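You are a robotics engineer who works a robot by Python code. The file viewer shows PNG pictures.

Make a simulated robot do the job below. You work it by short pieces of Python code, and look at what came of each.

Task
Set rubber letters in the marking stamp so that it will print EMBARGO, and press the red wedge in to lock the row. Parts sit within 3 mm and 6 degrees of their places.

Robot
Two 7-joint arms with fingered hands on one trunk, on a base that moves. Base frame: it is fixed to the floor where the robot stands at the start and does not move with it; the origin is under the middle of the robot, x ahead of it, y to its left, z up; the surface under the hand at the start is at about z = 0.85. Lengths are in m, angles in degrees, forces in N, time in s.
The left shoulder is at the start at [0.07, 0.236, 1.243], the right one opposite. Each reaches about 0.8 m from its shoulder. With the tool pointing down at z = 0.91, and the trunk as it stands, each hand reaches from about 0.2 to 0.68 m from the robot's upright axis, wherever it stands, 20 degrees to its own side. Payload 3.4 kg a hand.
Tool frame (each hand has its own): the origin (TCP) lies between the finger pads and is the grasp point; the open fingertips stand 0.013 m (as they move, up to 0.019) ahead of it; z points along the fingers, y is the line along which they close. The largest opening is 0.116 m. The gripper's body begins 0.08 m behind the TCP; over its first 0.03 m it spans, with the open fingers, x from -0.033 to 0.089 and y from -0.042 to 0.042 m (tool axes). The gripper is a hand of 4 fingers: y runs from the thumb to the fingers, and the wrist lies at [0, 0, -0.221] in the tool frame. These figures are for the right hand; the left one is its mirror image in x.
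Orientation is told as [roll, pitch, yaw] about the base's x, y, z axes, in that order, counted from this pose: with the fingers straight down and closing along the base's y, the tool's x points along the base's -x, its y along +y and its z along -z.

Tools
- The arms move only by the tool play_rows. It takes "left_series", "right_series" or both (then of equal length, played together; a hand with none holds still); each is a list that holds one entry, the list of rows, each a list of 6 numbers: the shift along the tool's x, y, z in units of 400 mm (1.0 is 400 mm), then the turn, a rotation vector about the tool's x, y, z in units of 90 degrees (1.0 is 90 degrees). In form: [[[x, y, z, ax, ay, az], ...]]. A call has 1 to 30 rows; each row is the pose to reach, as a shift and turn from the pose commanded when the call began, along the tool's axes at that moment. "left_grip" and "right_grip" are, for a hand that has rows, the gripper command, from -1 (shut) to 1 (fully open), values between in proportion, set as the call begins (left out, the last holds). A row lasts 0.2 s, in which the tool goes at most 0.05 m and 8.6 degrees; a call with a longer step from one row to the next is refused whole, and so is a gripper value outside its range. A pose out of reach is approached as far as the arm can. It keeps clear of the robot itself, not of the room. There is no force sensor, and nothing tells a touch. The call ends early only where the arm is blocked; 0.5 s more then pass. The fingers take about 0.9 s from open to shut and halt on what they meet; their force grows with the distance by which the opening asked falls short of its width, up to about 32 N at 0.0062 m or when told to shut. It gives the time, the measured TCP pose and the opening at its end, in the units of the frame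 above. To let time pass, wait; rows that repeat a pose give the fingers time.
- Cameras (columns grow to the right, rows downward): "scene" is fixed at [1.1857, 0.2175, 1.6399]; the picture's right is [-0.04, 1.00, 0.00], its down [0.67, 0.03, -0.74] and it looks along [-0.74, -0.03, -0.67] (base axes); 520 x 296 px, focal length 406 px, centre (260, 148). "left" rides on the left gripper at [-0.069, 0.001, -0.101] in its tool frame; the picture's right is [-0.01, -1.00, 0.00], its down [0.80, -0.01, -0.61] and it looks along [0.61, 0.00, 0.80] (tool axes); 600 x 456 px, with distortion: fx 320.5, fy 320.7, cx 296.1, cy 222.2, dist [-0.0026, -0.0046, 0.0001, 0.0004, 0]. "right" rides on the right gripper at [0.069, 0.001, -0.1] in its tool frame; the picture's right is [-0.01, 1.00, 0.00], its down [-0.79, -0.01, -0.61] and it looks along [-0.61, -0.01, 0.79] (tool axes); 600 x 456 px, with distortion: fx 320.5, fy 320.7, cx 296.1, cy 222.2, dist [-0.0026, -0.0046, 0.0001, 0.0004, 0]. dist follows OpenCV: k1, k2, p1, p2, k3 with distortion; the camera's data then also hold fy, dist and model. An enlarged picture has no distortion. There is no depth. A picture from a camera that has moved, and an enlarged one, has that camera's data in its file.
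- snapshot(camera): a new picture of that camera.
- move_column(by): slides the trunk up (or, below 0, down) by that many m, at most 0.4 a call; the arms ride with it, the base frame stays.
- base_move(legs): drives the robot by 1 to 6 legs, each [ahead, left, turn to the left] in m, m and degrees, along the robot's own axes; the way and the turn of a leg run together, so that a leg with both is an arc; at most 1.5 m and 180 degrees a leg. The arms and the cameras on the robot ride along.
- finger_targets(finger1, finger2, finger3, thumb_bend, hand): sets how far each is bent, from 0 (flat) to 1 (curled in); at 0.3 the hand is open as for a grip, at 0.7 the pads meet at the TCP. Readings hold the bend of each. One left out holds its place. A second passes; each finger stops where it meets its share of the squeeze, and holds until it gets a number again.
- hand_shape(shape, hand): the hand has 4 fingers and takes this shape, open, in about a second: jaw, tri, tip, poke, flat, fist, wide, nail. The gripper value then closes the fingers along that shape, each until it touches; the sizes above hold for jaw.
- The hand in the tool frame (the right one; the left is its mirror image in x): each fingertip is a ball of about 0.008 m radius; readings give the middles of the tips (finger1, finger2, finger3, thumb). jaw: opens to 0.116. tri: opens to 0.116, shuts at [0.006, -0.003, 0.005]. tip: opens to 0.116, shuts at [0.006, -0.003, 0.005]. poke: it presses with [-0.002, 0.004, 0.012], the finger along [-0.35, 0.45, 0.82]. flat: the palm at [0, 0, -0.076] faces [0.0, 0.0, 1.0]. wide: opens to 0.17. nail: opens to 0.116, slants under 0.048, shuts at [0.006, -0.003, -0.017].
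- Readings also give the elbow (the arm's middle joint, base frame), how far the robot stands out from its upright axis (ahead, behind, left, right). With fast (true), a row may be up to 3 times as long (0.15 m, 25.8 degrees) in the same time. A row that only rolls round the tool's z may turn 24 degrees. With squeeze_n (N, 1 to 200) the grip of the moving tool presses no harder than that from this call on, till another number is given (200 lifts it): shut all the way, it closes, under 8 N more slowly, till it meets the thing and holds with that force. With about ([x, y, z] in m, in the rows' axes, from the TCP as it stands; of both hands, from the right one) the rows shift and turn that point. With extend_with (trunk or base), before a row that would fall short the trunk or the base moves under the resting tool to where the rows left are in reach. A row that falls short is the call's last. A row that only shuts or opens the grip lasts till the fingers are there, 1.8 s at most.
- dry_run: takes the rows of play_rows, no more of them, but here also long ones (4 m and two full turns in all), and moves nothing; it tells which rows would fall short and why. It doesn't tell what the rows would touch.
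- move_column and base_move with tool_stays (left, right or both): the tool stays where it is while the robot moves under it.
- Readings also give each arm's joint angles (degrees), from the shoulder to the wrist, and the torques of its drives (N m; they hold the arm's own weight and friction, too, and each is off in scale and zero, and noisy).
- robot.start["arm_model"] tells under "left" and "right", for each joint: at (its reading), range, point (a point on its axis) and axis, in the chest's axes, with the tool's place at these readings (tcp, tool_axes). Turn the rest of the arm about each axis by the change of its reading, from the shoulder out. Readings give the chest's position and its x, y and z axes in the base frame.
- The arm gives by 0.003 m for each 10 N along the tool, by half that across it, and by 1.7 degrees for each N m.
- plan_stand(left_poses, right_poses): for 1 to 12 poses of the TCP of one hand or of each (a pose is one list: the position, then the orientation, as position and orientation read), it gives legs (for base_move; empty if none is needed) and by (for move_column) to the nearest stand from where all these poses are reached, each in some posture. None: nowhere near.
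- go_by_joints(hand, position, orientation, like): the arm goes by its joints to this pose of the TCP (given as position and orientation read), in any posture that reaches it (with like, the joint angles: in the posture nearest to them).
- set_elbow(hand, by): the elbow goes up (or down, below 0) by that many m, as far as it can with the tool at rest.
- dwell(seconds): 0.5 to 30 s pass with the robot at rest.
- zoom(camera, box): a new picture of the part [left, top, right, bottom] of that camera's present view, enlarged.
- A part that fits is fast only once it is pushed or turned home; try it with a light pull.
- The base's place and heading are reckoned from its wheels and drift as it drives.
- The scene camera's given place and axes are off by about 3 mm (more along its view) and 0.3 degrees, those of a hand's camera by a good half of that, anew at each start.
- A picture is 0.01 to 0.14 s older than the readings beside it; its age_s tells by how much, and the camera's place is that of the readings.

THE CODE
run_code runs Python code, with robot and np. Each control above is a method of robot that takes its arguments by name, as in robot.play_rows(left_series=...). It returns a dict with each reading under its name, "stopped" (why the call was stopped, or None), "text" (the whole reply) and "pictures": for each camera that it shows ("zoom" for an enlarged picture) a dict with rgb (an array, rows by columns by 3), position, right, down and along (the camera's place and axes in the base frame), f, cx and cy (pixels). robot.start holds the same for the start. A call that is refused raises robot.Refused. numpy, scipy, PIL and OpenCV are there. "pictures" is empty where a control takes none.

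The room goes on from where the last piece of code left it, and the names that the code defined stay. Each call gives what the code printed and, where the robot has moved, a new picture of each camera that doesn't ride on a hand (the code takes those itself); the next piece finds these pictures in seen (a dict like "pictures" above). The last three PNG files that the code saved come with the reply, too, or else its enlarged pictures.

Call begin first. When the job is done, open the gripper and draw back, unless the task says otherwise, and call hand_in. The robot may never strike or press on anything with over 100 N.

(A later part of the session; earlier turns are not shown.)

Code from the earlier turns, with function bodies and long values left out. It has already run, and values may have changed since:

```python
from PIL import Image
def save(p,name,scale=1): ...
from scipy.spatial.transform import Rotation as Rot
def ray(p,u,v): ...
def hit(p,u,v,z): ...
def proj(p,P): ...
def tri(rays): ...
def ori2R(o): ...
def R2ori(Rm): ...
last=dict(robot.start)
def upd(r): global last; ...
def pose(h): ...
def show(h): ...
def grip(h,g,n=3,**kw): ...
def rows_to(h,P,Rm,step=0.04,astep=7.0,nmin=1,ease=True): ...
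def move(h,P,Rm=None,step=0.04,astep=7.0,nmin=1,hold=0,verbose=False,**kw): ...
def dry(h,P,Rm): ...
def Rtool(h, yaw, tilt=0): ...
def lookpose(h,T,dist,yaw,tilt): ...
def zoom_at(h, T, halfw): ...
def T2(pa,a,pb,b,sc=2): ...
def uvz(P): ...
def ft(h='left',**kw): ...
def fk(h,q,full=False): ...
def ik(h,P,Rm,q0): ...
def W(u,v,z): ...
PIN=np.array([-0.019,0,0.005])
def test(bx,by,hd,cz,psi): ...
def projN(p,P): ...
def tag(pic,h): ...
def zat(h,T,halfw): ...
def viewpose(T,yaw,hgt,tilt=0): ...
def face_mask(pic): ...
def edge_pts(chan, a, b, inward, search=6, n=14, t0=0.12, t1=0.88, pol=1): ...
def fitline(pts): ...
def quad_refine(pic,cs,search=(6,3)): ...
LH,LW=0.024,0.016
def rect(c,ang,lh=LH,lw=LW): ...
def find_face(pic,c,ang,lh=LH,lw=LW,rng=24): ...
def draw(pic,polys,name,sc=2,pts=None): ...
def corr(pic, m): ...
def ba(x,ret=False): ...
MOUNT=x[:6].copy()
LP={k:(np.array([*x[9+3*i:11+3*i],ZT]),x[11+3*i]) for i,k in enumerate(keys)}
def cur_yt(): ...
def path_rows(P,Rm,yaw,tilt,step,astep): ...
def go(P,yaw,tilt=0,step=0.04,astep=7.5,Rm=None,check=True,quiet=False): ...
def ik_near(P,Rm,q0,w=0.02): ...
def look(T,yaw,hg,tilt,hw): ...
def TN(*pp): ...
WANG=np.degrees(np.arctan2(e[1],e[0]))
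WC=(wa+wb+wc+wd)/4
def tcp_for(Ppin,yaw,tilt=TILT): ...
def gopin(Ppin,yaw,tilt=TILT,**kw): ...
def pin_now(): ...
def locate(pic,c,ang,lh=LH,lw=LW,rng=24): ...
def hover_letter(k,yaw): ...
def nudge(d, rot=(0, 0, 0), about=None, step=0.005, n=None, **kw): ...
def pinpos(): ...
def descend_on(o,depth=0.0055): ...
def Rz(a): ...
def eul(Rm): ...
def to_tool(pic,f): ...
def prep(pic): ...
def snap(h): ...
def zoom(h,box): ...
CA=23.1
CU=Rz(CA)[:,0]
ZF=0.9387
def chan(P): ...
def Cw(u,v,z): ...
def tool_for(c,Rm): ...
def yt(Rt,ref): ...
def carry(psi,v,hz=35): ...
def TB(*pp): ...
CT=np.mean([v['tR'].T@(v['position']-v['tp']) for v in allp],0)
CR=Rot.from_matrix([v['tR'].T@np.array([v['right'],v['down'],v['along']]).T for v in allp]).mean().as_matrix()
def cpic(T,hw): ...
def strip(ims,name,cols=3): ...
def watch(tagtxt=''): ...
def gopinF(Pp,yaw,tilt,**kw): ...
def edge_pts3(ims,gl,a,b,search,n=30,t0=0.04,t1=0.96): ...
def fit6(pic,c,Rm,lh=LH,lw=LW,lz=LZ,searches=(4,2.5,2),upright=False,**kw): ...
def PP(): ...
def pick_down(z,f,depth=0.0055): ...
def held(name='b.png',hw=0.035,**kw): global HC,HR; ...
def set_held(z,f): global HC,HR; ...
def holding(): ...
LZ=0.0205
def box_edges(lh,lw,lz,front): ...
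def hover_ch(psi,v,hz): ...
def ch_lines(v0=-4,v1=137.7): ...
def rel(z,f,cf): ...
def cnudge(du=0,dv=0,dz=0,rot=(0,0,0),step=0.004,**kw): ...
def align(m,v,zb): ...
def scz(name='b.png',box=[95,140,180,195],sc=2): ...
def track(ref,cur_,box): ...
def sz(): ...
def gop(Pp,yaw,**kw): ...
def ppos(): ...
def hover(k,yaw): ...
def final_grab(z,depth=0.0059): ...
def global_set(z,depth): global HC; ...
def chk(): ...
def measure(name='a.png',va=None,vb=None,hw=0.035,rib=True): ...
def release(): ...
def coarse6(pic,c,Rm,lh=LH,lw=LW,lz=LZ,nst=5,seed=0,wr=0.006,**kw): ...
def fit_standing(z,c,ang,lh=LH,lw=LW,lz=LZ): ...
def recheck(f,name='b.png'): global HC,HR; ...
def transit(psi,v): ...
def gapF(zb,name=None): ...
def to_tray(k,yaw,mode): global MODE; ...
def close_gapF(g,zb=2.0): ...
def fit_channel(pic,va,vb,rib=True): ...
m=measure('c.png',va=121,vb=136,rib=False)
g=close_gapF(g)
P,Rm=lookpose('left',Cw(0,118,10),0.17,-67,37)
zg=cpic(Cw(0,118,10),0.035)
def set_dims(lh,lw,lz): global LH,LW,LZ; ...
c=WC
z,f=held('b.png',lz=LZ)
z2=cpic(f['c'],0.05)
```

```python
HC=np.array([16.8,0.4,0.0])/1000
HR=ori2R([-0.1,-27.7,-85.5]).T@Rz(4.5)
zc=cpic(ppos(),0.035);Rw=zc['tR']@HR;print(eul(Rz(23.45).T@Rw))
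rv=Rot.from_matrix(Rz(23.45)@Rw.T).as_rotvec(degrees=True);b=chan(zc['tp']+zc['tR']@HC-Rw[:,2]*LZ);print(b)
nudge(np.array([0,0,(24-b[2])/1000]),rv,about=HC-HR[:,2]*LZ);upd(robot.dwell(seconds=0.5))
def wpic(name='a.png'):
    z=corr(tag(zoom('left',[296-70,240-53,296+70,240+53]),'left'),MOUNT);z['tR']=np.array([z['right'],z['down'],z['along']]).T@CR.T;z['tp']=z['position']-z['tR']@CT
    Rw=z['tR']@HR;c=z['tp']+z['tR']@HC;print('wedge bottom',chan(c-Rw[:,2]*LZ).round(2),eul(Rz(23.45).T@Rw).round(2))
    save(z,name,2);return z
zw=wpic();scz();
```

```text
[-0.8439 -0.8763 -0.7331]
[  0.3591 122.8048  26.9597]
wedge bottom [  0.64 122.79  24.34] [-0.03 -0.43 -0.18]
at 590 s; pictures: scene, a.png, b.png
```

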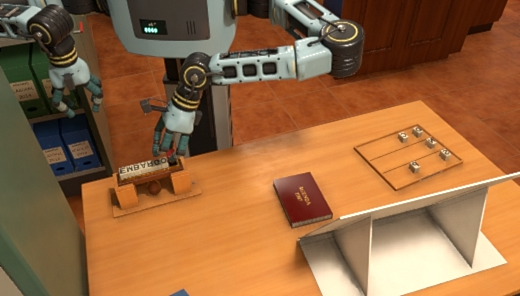

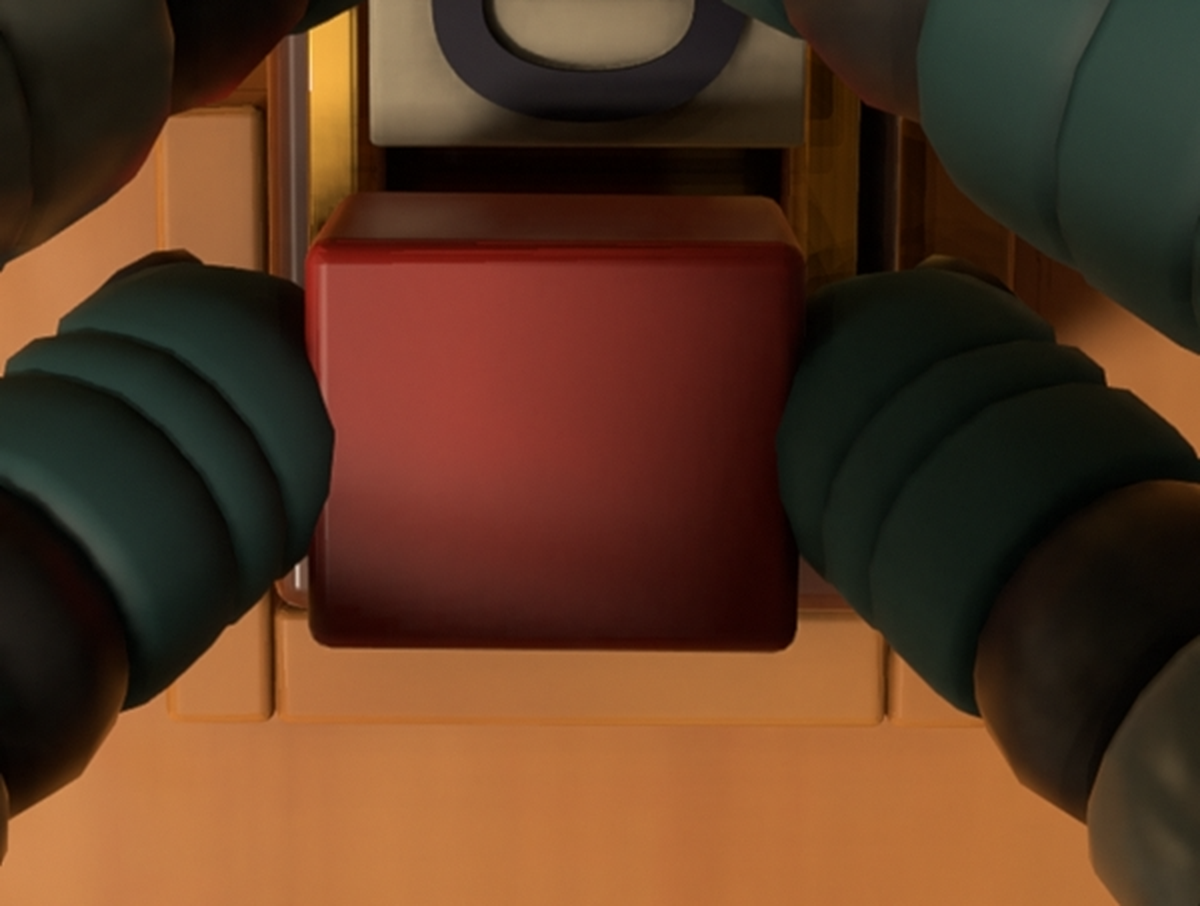

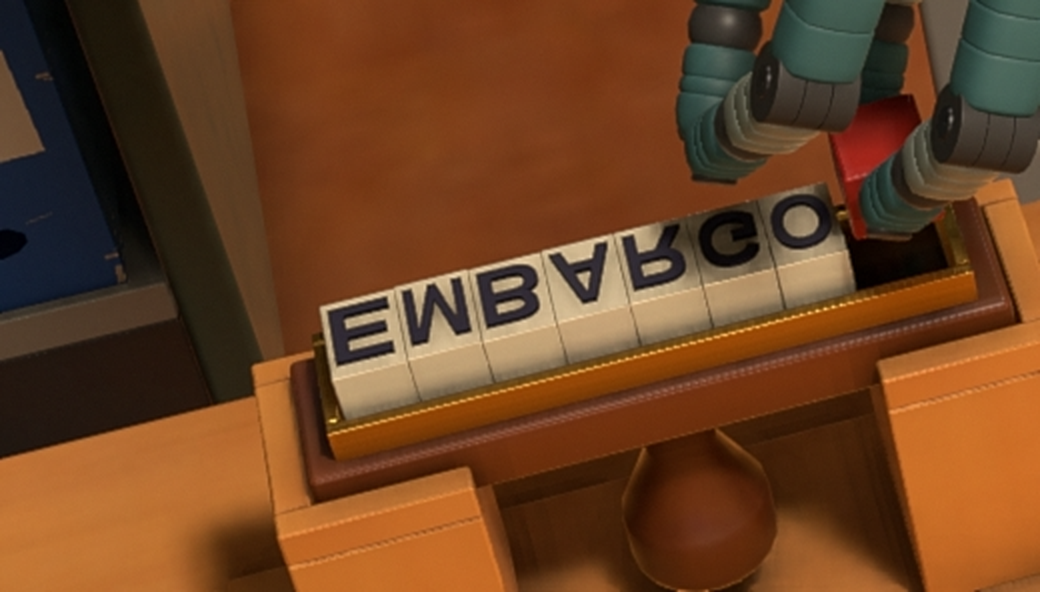

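```python
def cp(z,px,py,zz): return chan(hit(z,px/2,py/2,ZF+zz/1000))
oa,ob=cp(zw,370,145,21.2),cp(zw,803,149,21.2);ca,cb=cp(zw,309,120,9.4),cp(zw,859,130,9.4)
wb_=cp(zw,560,194,25.0);wl,wr_=cp(zw,306,280,42.5),cp(zw,805,285,42.5);wk=cp(zw,555,650,42.8)
print(oa,ob,ca,cb,wb_,wl,wr_,wk,sep='\n')
uc=(ca[0]+cb[0])/2-0.1;gap=wb_[1]-(oa[1]+ob[1])/2;du=(wb_[0]+(wl[0]+wr_[0])/2)/2-uc;print('du',du,'gap',gap,'len',wk[1]-wb_[1])
cnudge(-du,-(gap-1.0),0);cnudge(0,0,11.5-23.7,step=0.003)
zw=wpic();scz();
```

```text
[ 11.2526 110.5192  21.2   ]
[-12.9304 110.385   21.2   ]
[ 15.9007 110.3691   9.4   ]
[-17.1554 110.4819   9.4   ]
[  0.5586 112.6332  25.    ]
[ 12.5728 114.7785  42.5   ]
[-11.5989 114.6651  42.5   ]
[  0.2868 133.0718  42.8   ]
du 1.250115195452954 gap 2.181072536902093 len 20.43857136865617
wedge bottom [ -0.47 123.22  11.66] [ 0.04 -0.33 -0.21]
at 593 s; pictures: scene, a.png, b.png
```

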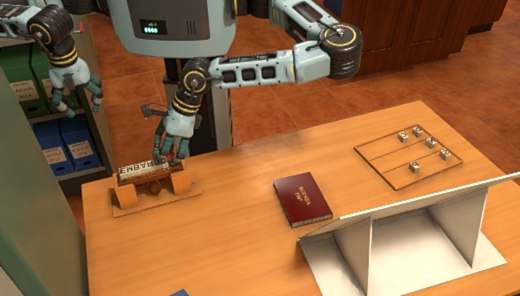

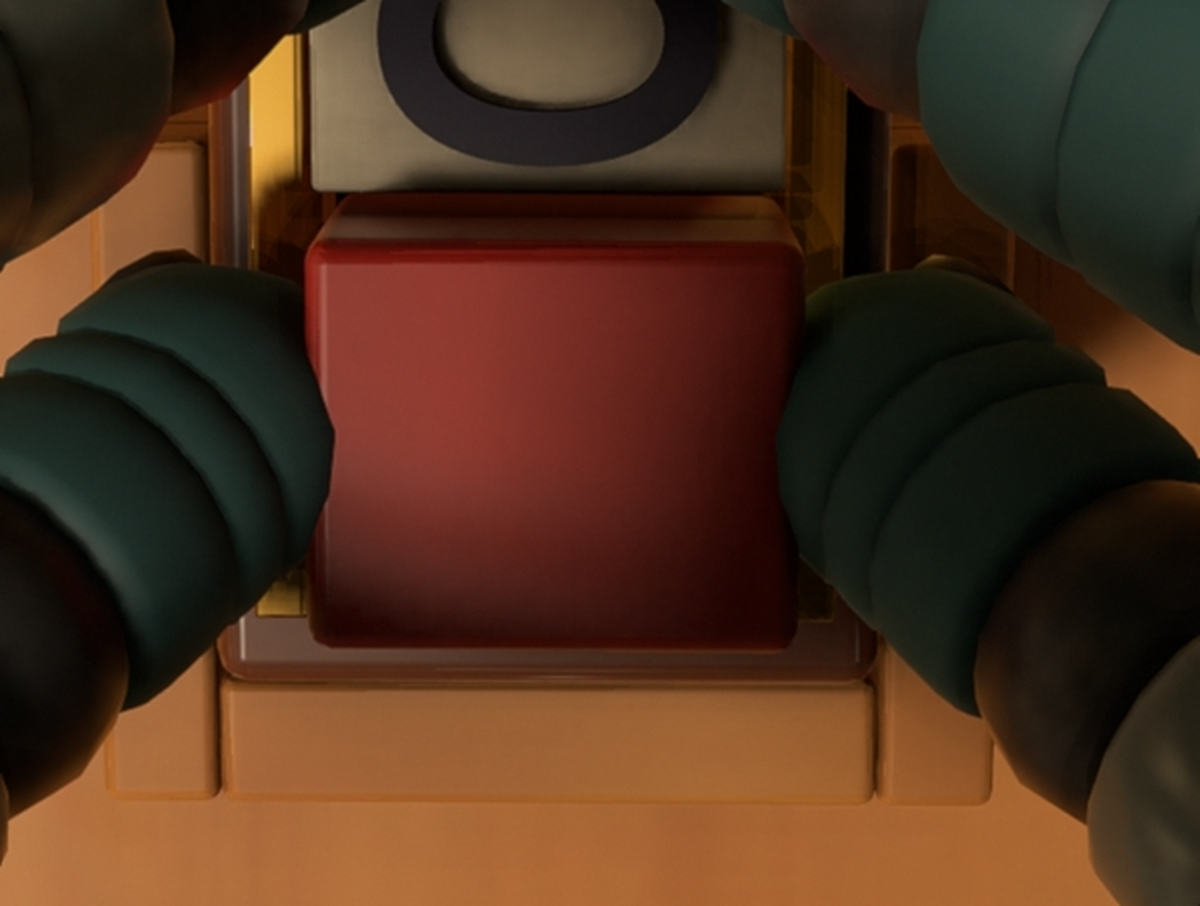

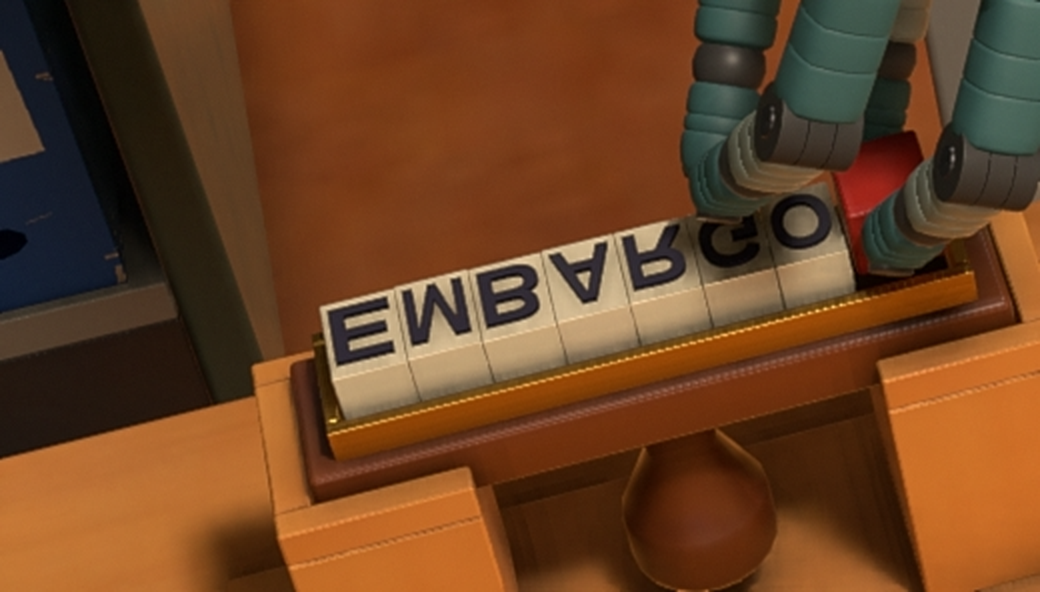

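```python
oa,ob=cp(zw,311,190,21.2),cp(zw,786,194,21.2);ca,cb=cp(zw,249,130,9.4),cp(zw,847,135,9.4);ea,eb=cp(zw,256,616,9.4),cp(zw,833,621,9.4)
wb_=cp(zw,560,194,12.4);wl,wr_=cp(zw,306,280,29.9),cp(zw,805,285,29.9);wk=cp(zw,555,650,30.2)
print(oa,ob,ca,cb,ea,eb,wb_,wl,wr_,wk,sep='\n')
uc=(ca[0]+cb[0]+ea[0]+eb[0])/4;g1=wb_[1]-(oa[1]+ob[1])/2;g2=(ea[1]+eb[1])/2-4-wk[1];du=(wb_[0]+(wl[0]+wr_[0])/2)/2-uc;print('du',du,'gaps',g1,g2)
cnudge(-du,(g2-g1)/2,0);cnudge(0,0,-6.5,step=0.0015)
zw=wpic();scz();
```

```text
[ 12.1178 111.8942  21.2   ]
[-12.2676 111.7595  21.2   ]
[ 16.7621 110.1073   9.4   ]
[-16.4107 109.92     9.4   ]
[ 16.5606 137.9785   9.4   ]
[-16.422  137.8203   9.4   ]
[ -0.5601 113.0551  12.4   ]
[ 11.4765 115.1668  29.9   ]
[-12.6797 115.0749  29.9   ]
[ -0.7878 133.4657  30.2   ]
du -0.703368377466832 gaps 1.2282345358258056 0.4336576134390384
wedge bottom [  1.74 122.08   5.79] [ 0.06 -0.4  -0.1 ]
at 597 s; pictures: scene, a.png, b.png
```

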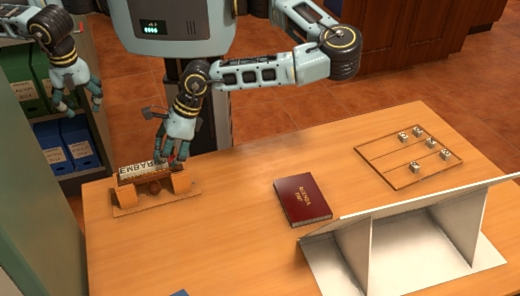

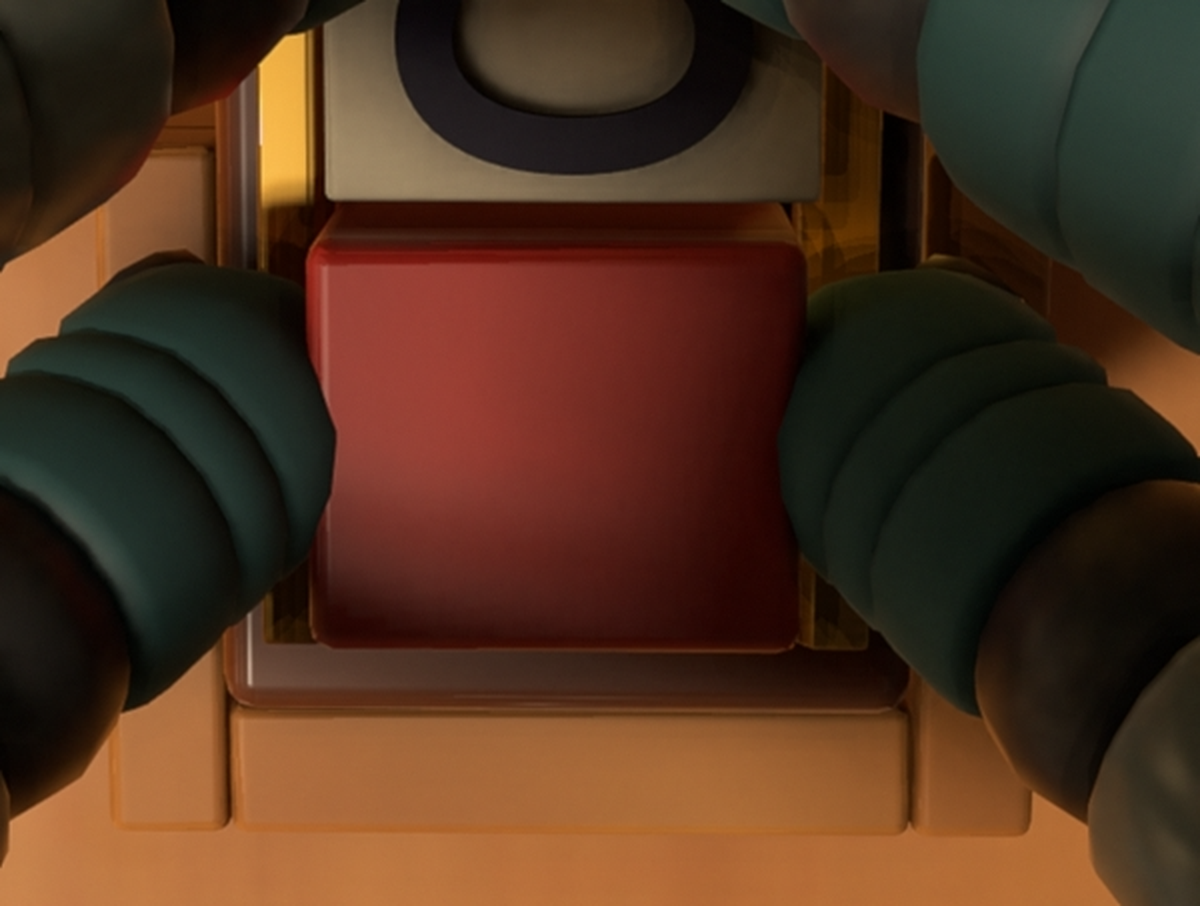

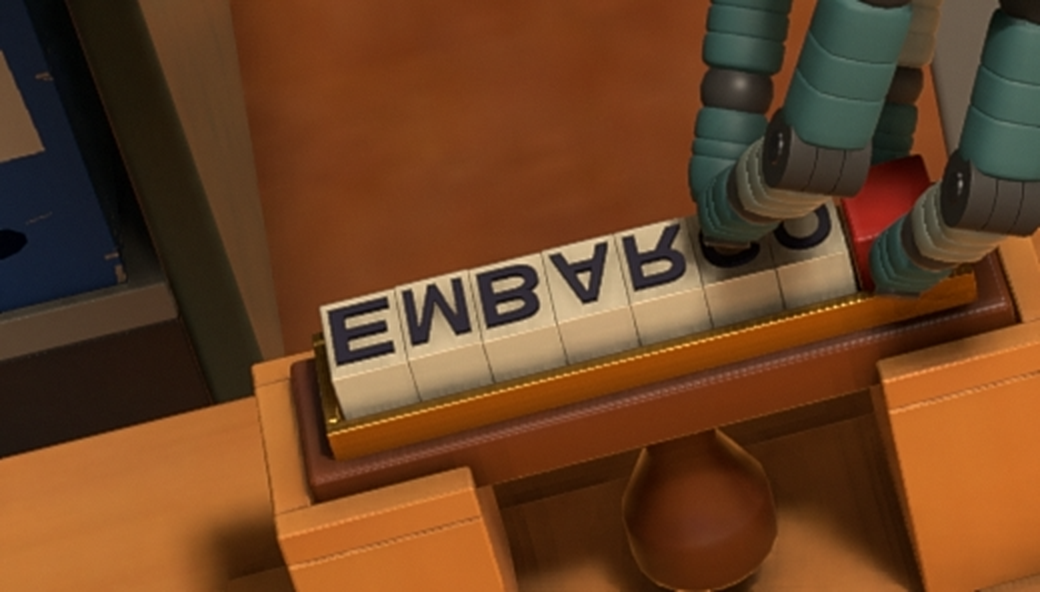

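```python
cnudge(-0.4,0,0);cnudge(0,0,-2.5,step=0.001)
zw=wpic('a.png')
release()
WB=[135,140,200,182]
pw0=scz('b.png',WB)
z=cpic(Cw(0,118,15),0.035);save(z,'c.png',2)
```

```text
wedge bottom [ -0.06 122.67   3.23] [-0.03 -0.26 -0.18]
at 602 s; pictures: scene, a.png, b.png, c.png
```

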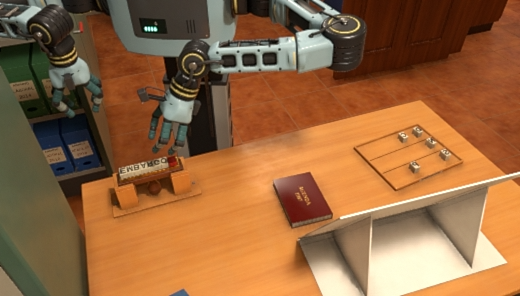

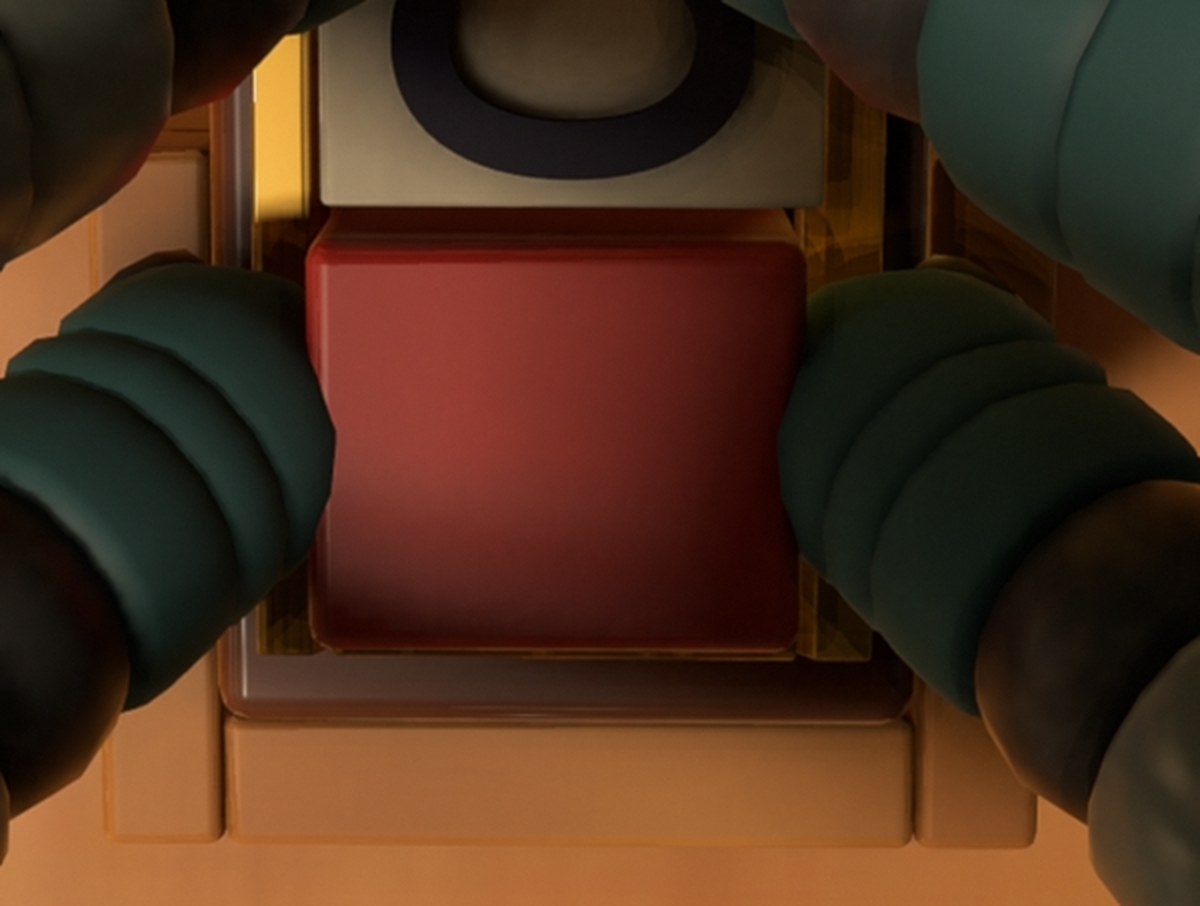

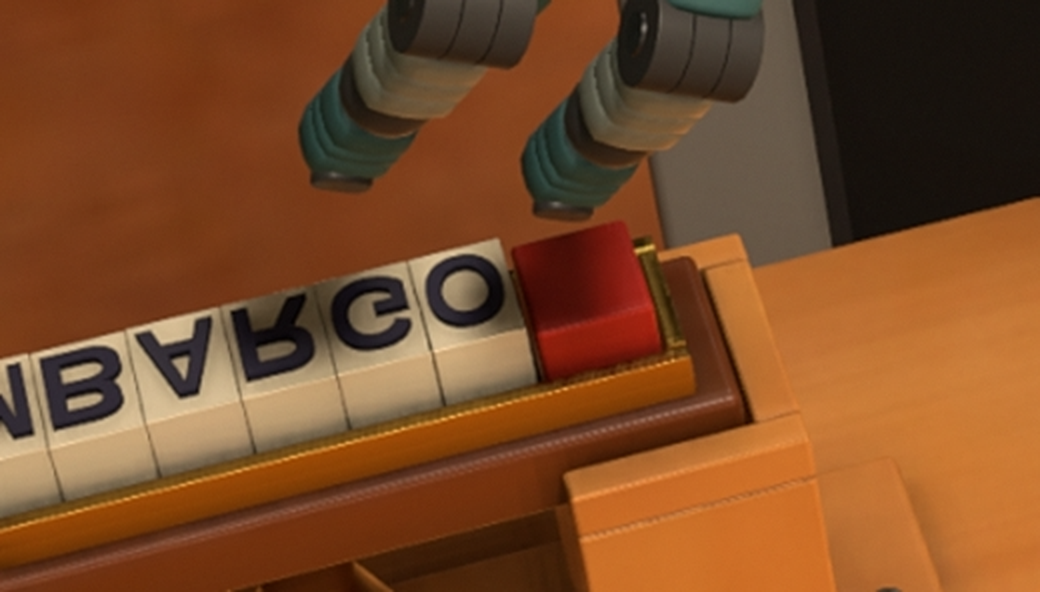

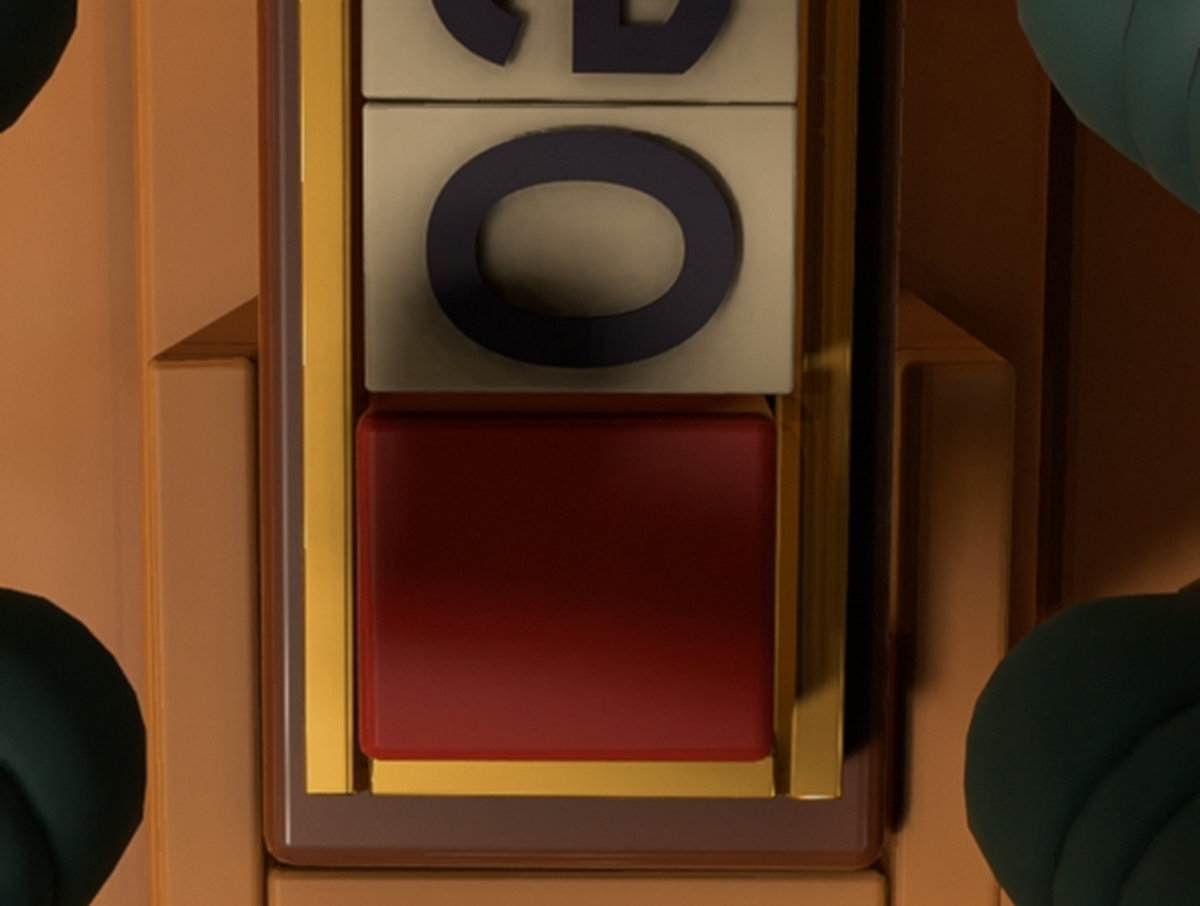

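```python
MODE='N'
nudge([0,0,0.02],step=0.01)
r=grip('left',-1,n=1,squeeze_n=32);print(r['left_fingertips'])
WT=Cw(0,122.8,19.9)
gopin(WT+[0,0,0.05],-67,0);gopin(WT+[0,0,0.018],-67,0,step=0.01);upd(robot.dwell(seconds=0.5));show('left')
z=cpic(WT,0.04);print(chan(z['tp']+z['tR']@PIN),last['left_fingertips'])
draw(z,[(projN(z,l),(0,255,255)) for l in ch_lines(80,137.7)[:2]],'a.png',1.7)
scz('b.png',WB);
```

```text
[[-0.0189, 0.0078, 0.005], [0.0197, 0.0057, 0.0054], [0.0191, -0.0064, 0.005], [-0.0181, -0.0045, 0.0048]]
left [0.4822, -0.0108, 0.9817] [0.2, 0.0, -66.9] w 0.0 j [91.1, 28.1, -99.4, 116.9, 86.5, -81.6, 112.1] stop None
[  0.6018 122.7312  37.3348] [[-0.0185, 0.0071, 0.0047], [0.0189, 0.0047, 0.0044], [0.0189, -0.005, 0.0035], [-0.0182, -0.0022, 0.003]]
at 608 s; pictures: scene, a.png, b.png
```

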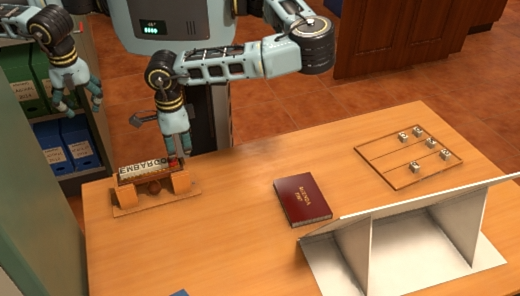

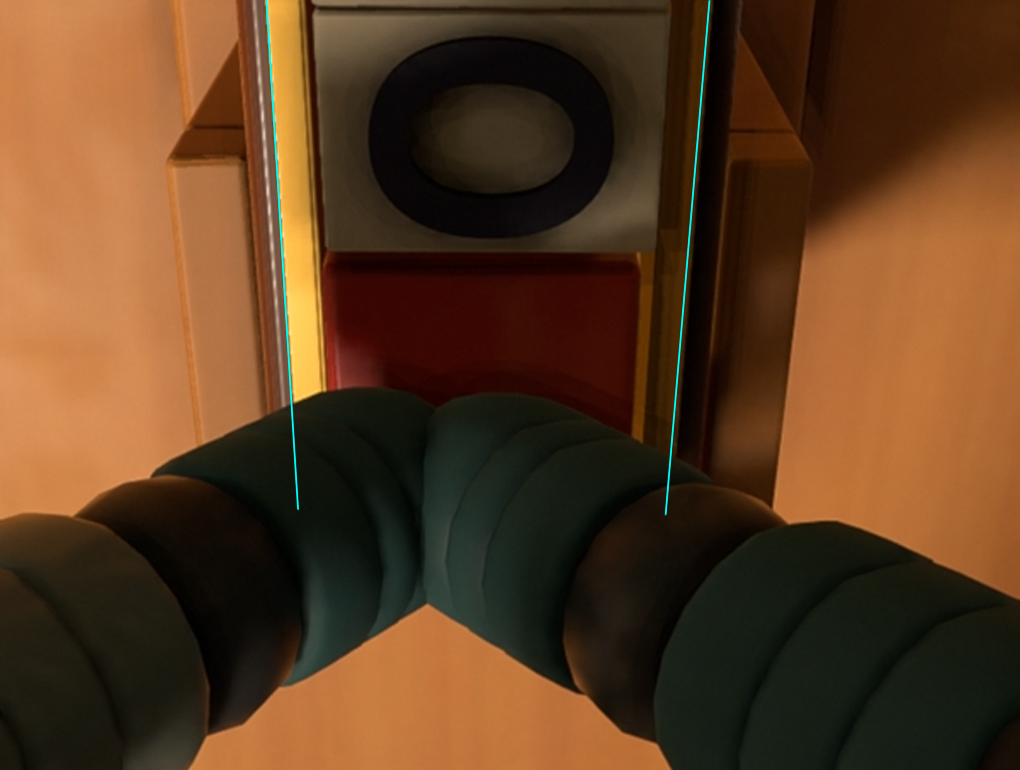

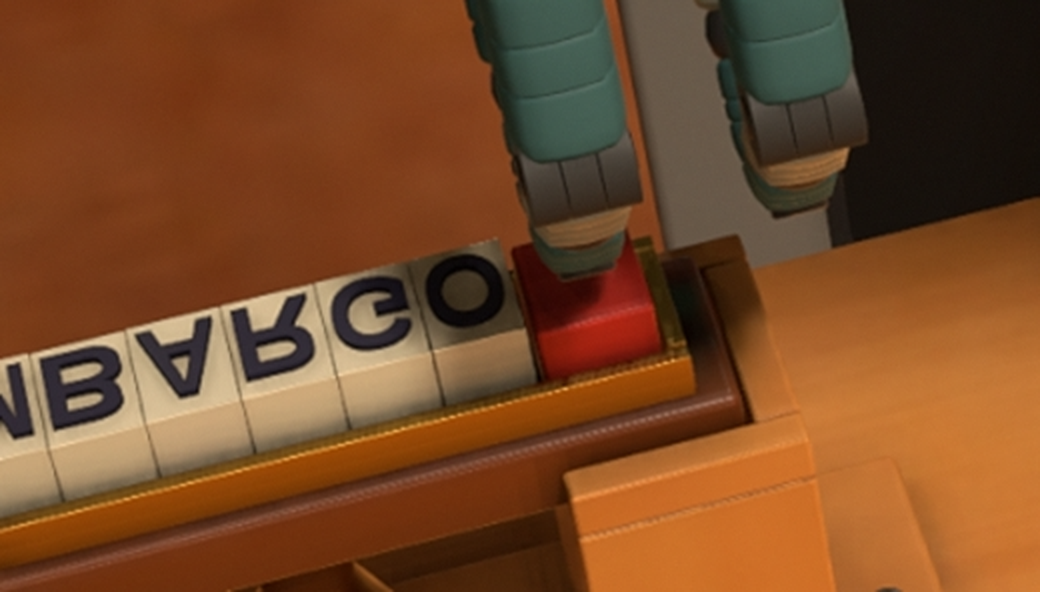

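```python
def Jz():
    q=np.array(last['left_joint angles']);p0=fk('left',q)[0];J=[]
    for i in range(7):
        q1=q.copy();q1[i]+=0.1;J.append((fk('left',q1)[0]-p0)/np.radians(0.1))
    return np.array(J)
def zcam(): return snap('left')['position'][2]*1000
nudge(-CU*0.0027);nudge([0,0,-0.007],step=0.002);upd(robot.dwell(seconds=0.5))
t0_=np.array(last['left_joint torques']);z0=zcam();zr0=last['left_position'][2]*1000;J=Jz();print(J[:,2],t0_)
tot=0;sims=[]
for k in range(6):
    r=nudge([0,0,-0.0015],n=2);upd(robot.dwell(seconds=0.5));tot+=1.5
    dt=np.array(last['left_joint torques'])-t0_;F=np.linalg.lstsq(J[:4],-dt[:4],rcond=None)[0]
    ff=last['left_fingertips'];print('cmd %.1f cam %.1f read %.1f'%(tot,z0-zcam(),zr0-last['left_position'][2]*1000),'F',F.round(1),ff[0],ff[3],r['stopped'])
    sims.append(upd(robot.zoom(camera='scene',box=WB))['pictures']['zoom']['rgb'])
    if r['stopped'] or F[2]>25:break
strip(sims,'a.png')
```

```text
[ 0.2882  0.0019  0.3082  0.0169 -0.0012 -0.0002 -0.    ] [11.38  0.23  6.38  0.41 -0.01 -0.03 -0.06]
cmd 1.5 cam 0.9 read 0.3 F [ 0.2 -0.4  0.1] [-0.0185, 0.0071, 0.0047] [-0.0182, -0.0022, 0.003] None
cmd 3.0 cam 1.1 read 0.6 F [ 0.5 -1.4  2.7] [-0.0188, 0.0059, 0.0043] [-0.0182, -0.0022, 0.003] None
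cmd 4.5 cam 0.9 read 0.8 F [ 0.4 -1.8  5.8] [-0.0188, 0.0059, 0.0043] [-0.0182, -0.0022, 0.003] None
cmd 6.0 cam 0.9 read 0.8 F [-0.  -0.1  9.8] [-0.0188, 0.0059, 0.0043] [-0.0192, -0.0029, 0.0031] None
cmd 7.5 cam 2.3 read 1.1 F [ 0.3  2.1 15.1] [-0.0188, 0.0059, 0.0043] [-0.0188, -0.0022, 0.0032] None
cmd 9.0 cam 2.3 read 1.2 F [ 0.7  0.5 17.8] [-0.0188, 0.0059, 0.0043] [-0.0188, -0.0022, 0.0032] None
at 617 s; pictures: scene, a.png
```

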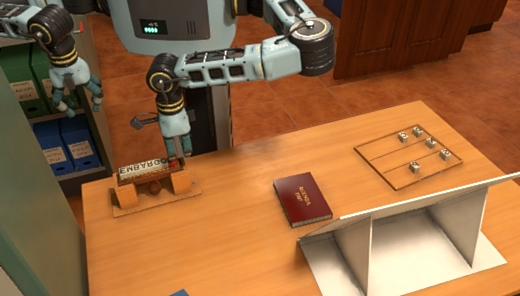

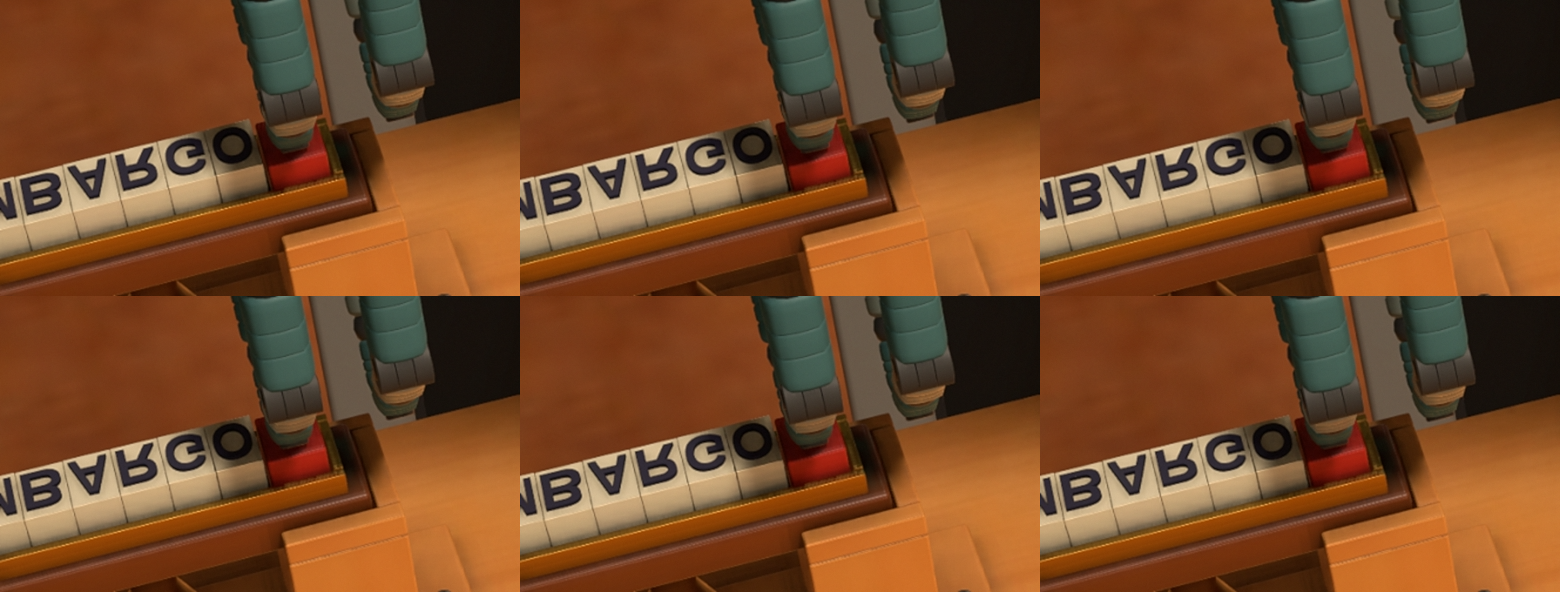

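```python
for k in range(2):
    r=nudge([0,0,-0.0018],n=2);upd(robot.dwell(seconds=0.7));tot+=1.8
    dt=np.array(last['left_joint torques'])-t0_;F=np.linalg.lstsq(J[:4],-dt[:4],rcond=None)[0]
    ff=last['left_fingertips'];print('cmd %.1f cam %.1f read %.1f'%(tot,z0-zcam(),zr0-last['left_position'][2]*1000),'F',F.round(1),ff[0],ff[3],r['stopped'])
    if r['stopped'] or F[2]>30:break
nudge([0,0,0.015],step=0.003);nudge([0,0,0.05],step=0.015);upd(robot.dwell(seconds=0.5))
pw1=scz('b.png',WB)
print('wedge shift px',track(pw0,pw1,(262,140,335,185)),'O',track(pw0,pw1,(205,125,255,170)),'brass',track(pw0,pw1,(280,185,375,225)))
strip([pw0['rgb'][90:230,180:400],pw1['rgb'][90:230,180:400]],'a.png',2);Image.open('a.png').resize((1540,490),Image.LANCZOS).save('a.png')
z=cpic(Cw(0,118,15),0.035);save(z,'c.png',2)
```

```text
cmd 10.8 cam 1.6 read 1.3 F [-0.2  3.5 24.5] [-0.0188, 0.0059, 0.0043] [-0.0188, -0.0022, 0.0032] None
cmd 12.6 cam 1.6 read 2.1 F [-0.1  4.1 27.3] [-0.0188, 0.0059, 0.0043] [-0.0188, -0.0022, 0.0032] None
wedge shift px (array([78.9554, 57.0484]), np.float32(0.57465947)) O (array([-47.855 ,  11.4187]), np.float32(0.71038926)) brass (array([-0.5055,  0.0091]), np.float32(0.9782887))
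at 623 s; pictures: scene, b.png, a.png, c.png
```

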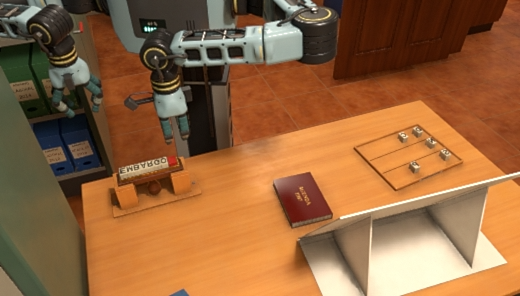

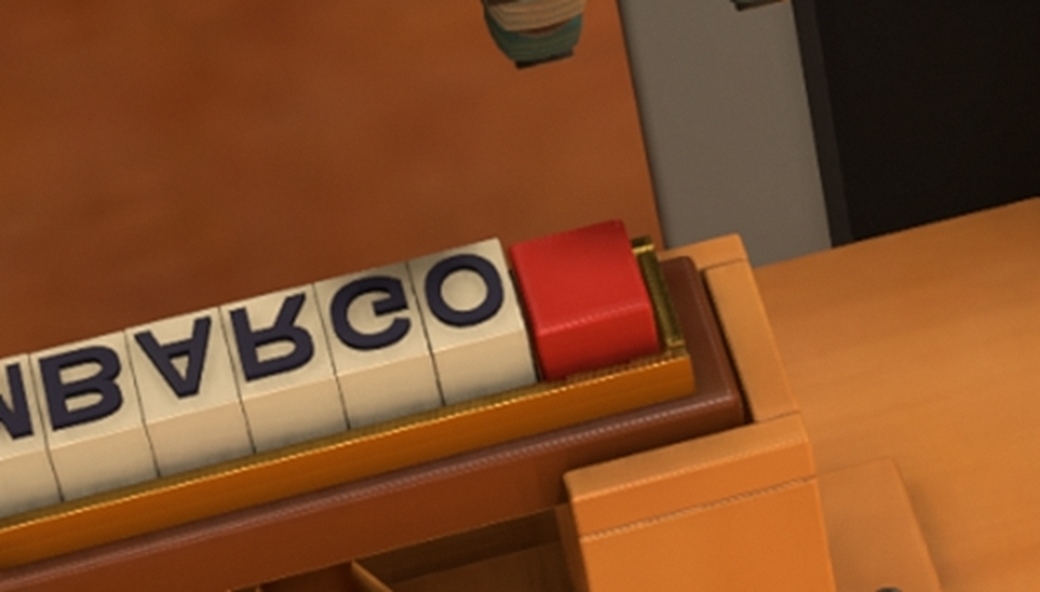

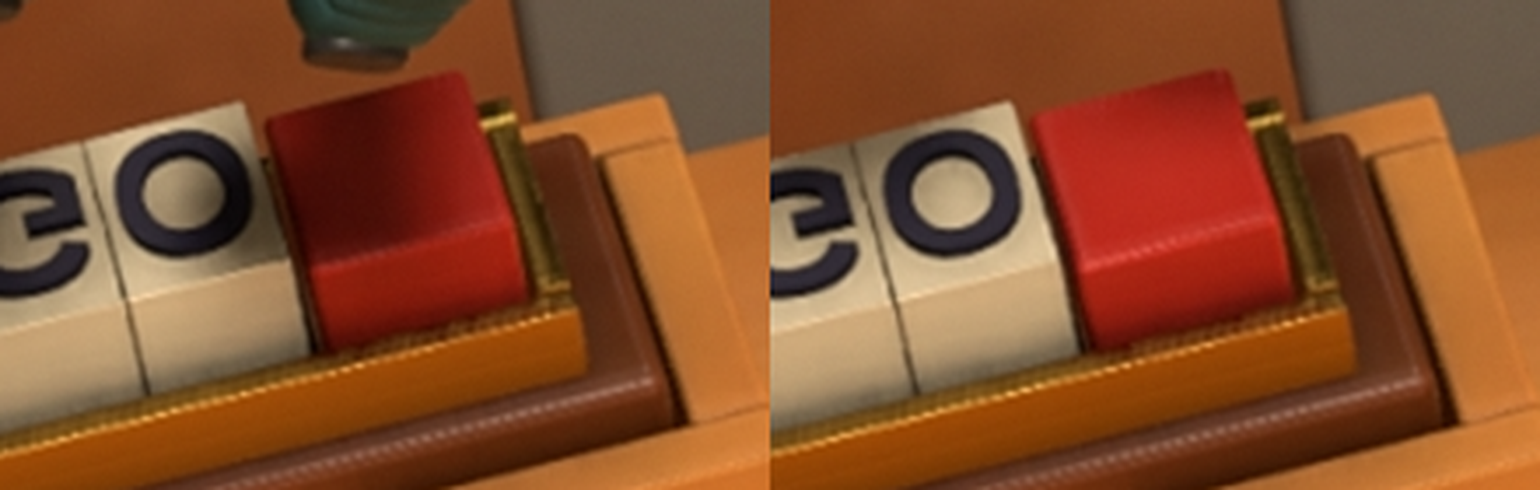

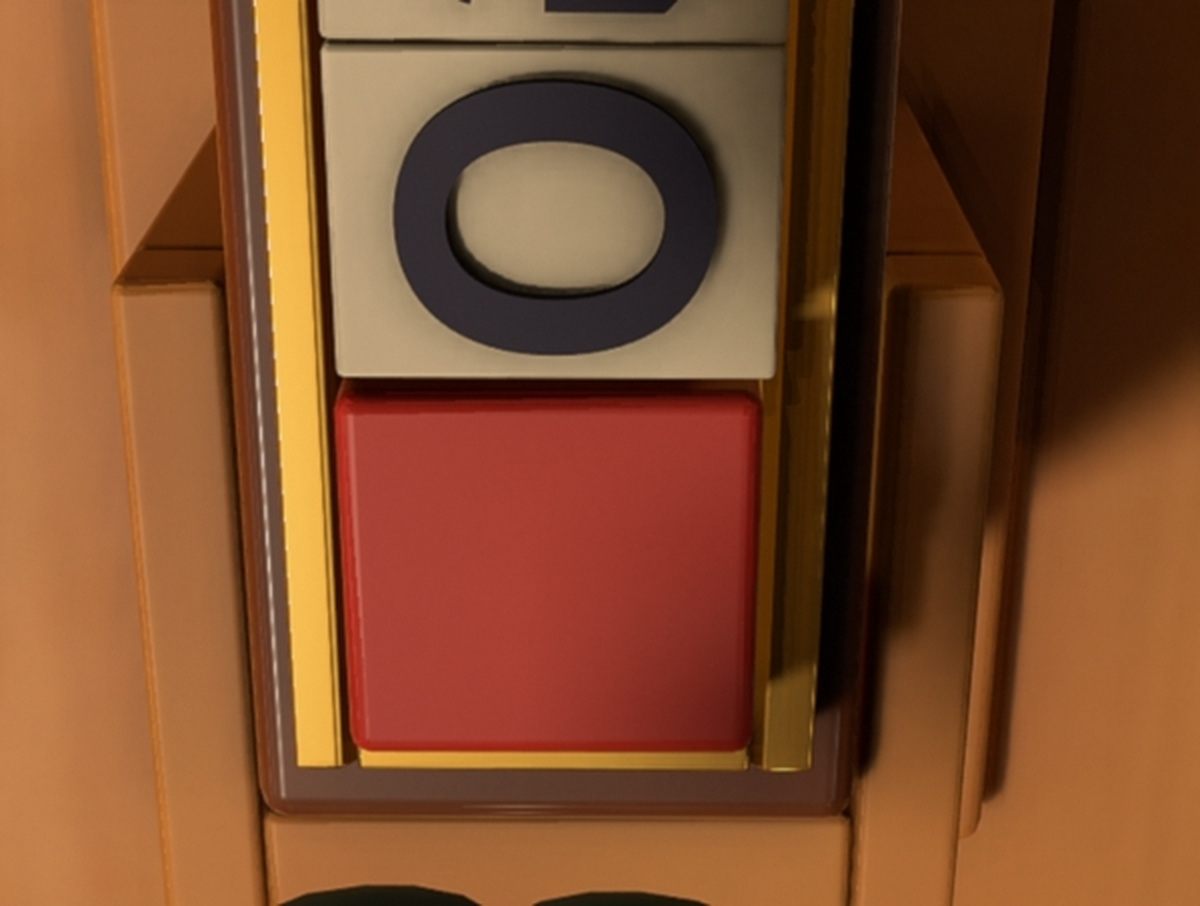

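```python
grip('left',-0.4,n=3)
gopin(Cw(0,122.5,40),-67,0,step=0.01);upd(robot.dwell(seconds=0.5))
z=cpic(WT,0.04);pc=chan(z['tp']+z['tR']@PIN);print(pc)
nudge(Rz(CA)@np.array([-0.5-pc[0],122.3-pc[1],0])/1000);nudge([0,0,(17.6-pc[2])/1000],step=0.004);upd(robot.dwell(seconds=0.5))
z=cpic(WT,0.035);print(chan(z['tp']+z['tR']@PIN));ims=[z['rgb']]
r=grip('left',-1,n=1,squeeze_n=4);upd(robot.dwell(seconds=1));print(last['left_fingertips'])
ims.append(cpic(WT,0.035)['rgb'])
s0=upd(robot.zoom(camera='scene',box=[110,140,195,195]))['pictures']['zoom']
nudge([0,0,0.003],step=0.001);upd(robot.dwell(seconds=0.5));print(last['left_fingertips'])
ims.append(cpic(WT,0.035)['rgb'])
s1=upd(robot.zoom(camera='scene',box=[110,140,195,195]))['pictures']['zoom']
strip(ims,'a.png');save(s0,'b.png',2);save(s1,'c.png',2)
```

```text
[  1.2948 120.7871  41.3276]
[ -1.2933 123.4174  17.7402]
[[-0.0191, 0.0177, 0.0048], [0.0193, 0.0064, 0.0039], [0.0194, -0.0066, 0.0045], [-0.0182, -0.0177, 0.0041]]
[[-0.0191, 0.0177, 0.0048], [0.0193, 0.0064, 0.0039], [0.0194, -0.0066, 0.0045], [-0.019, -0.0184, 0.0042]]
at 633 s; pictures: scene, a.png, b.png, c.png
```

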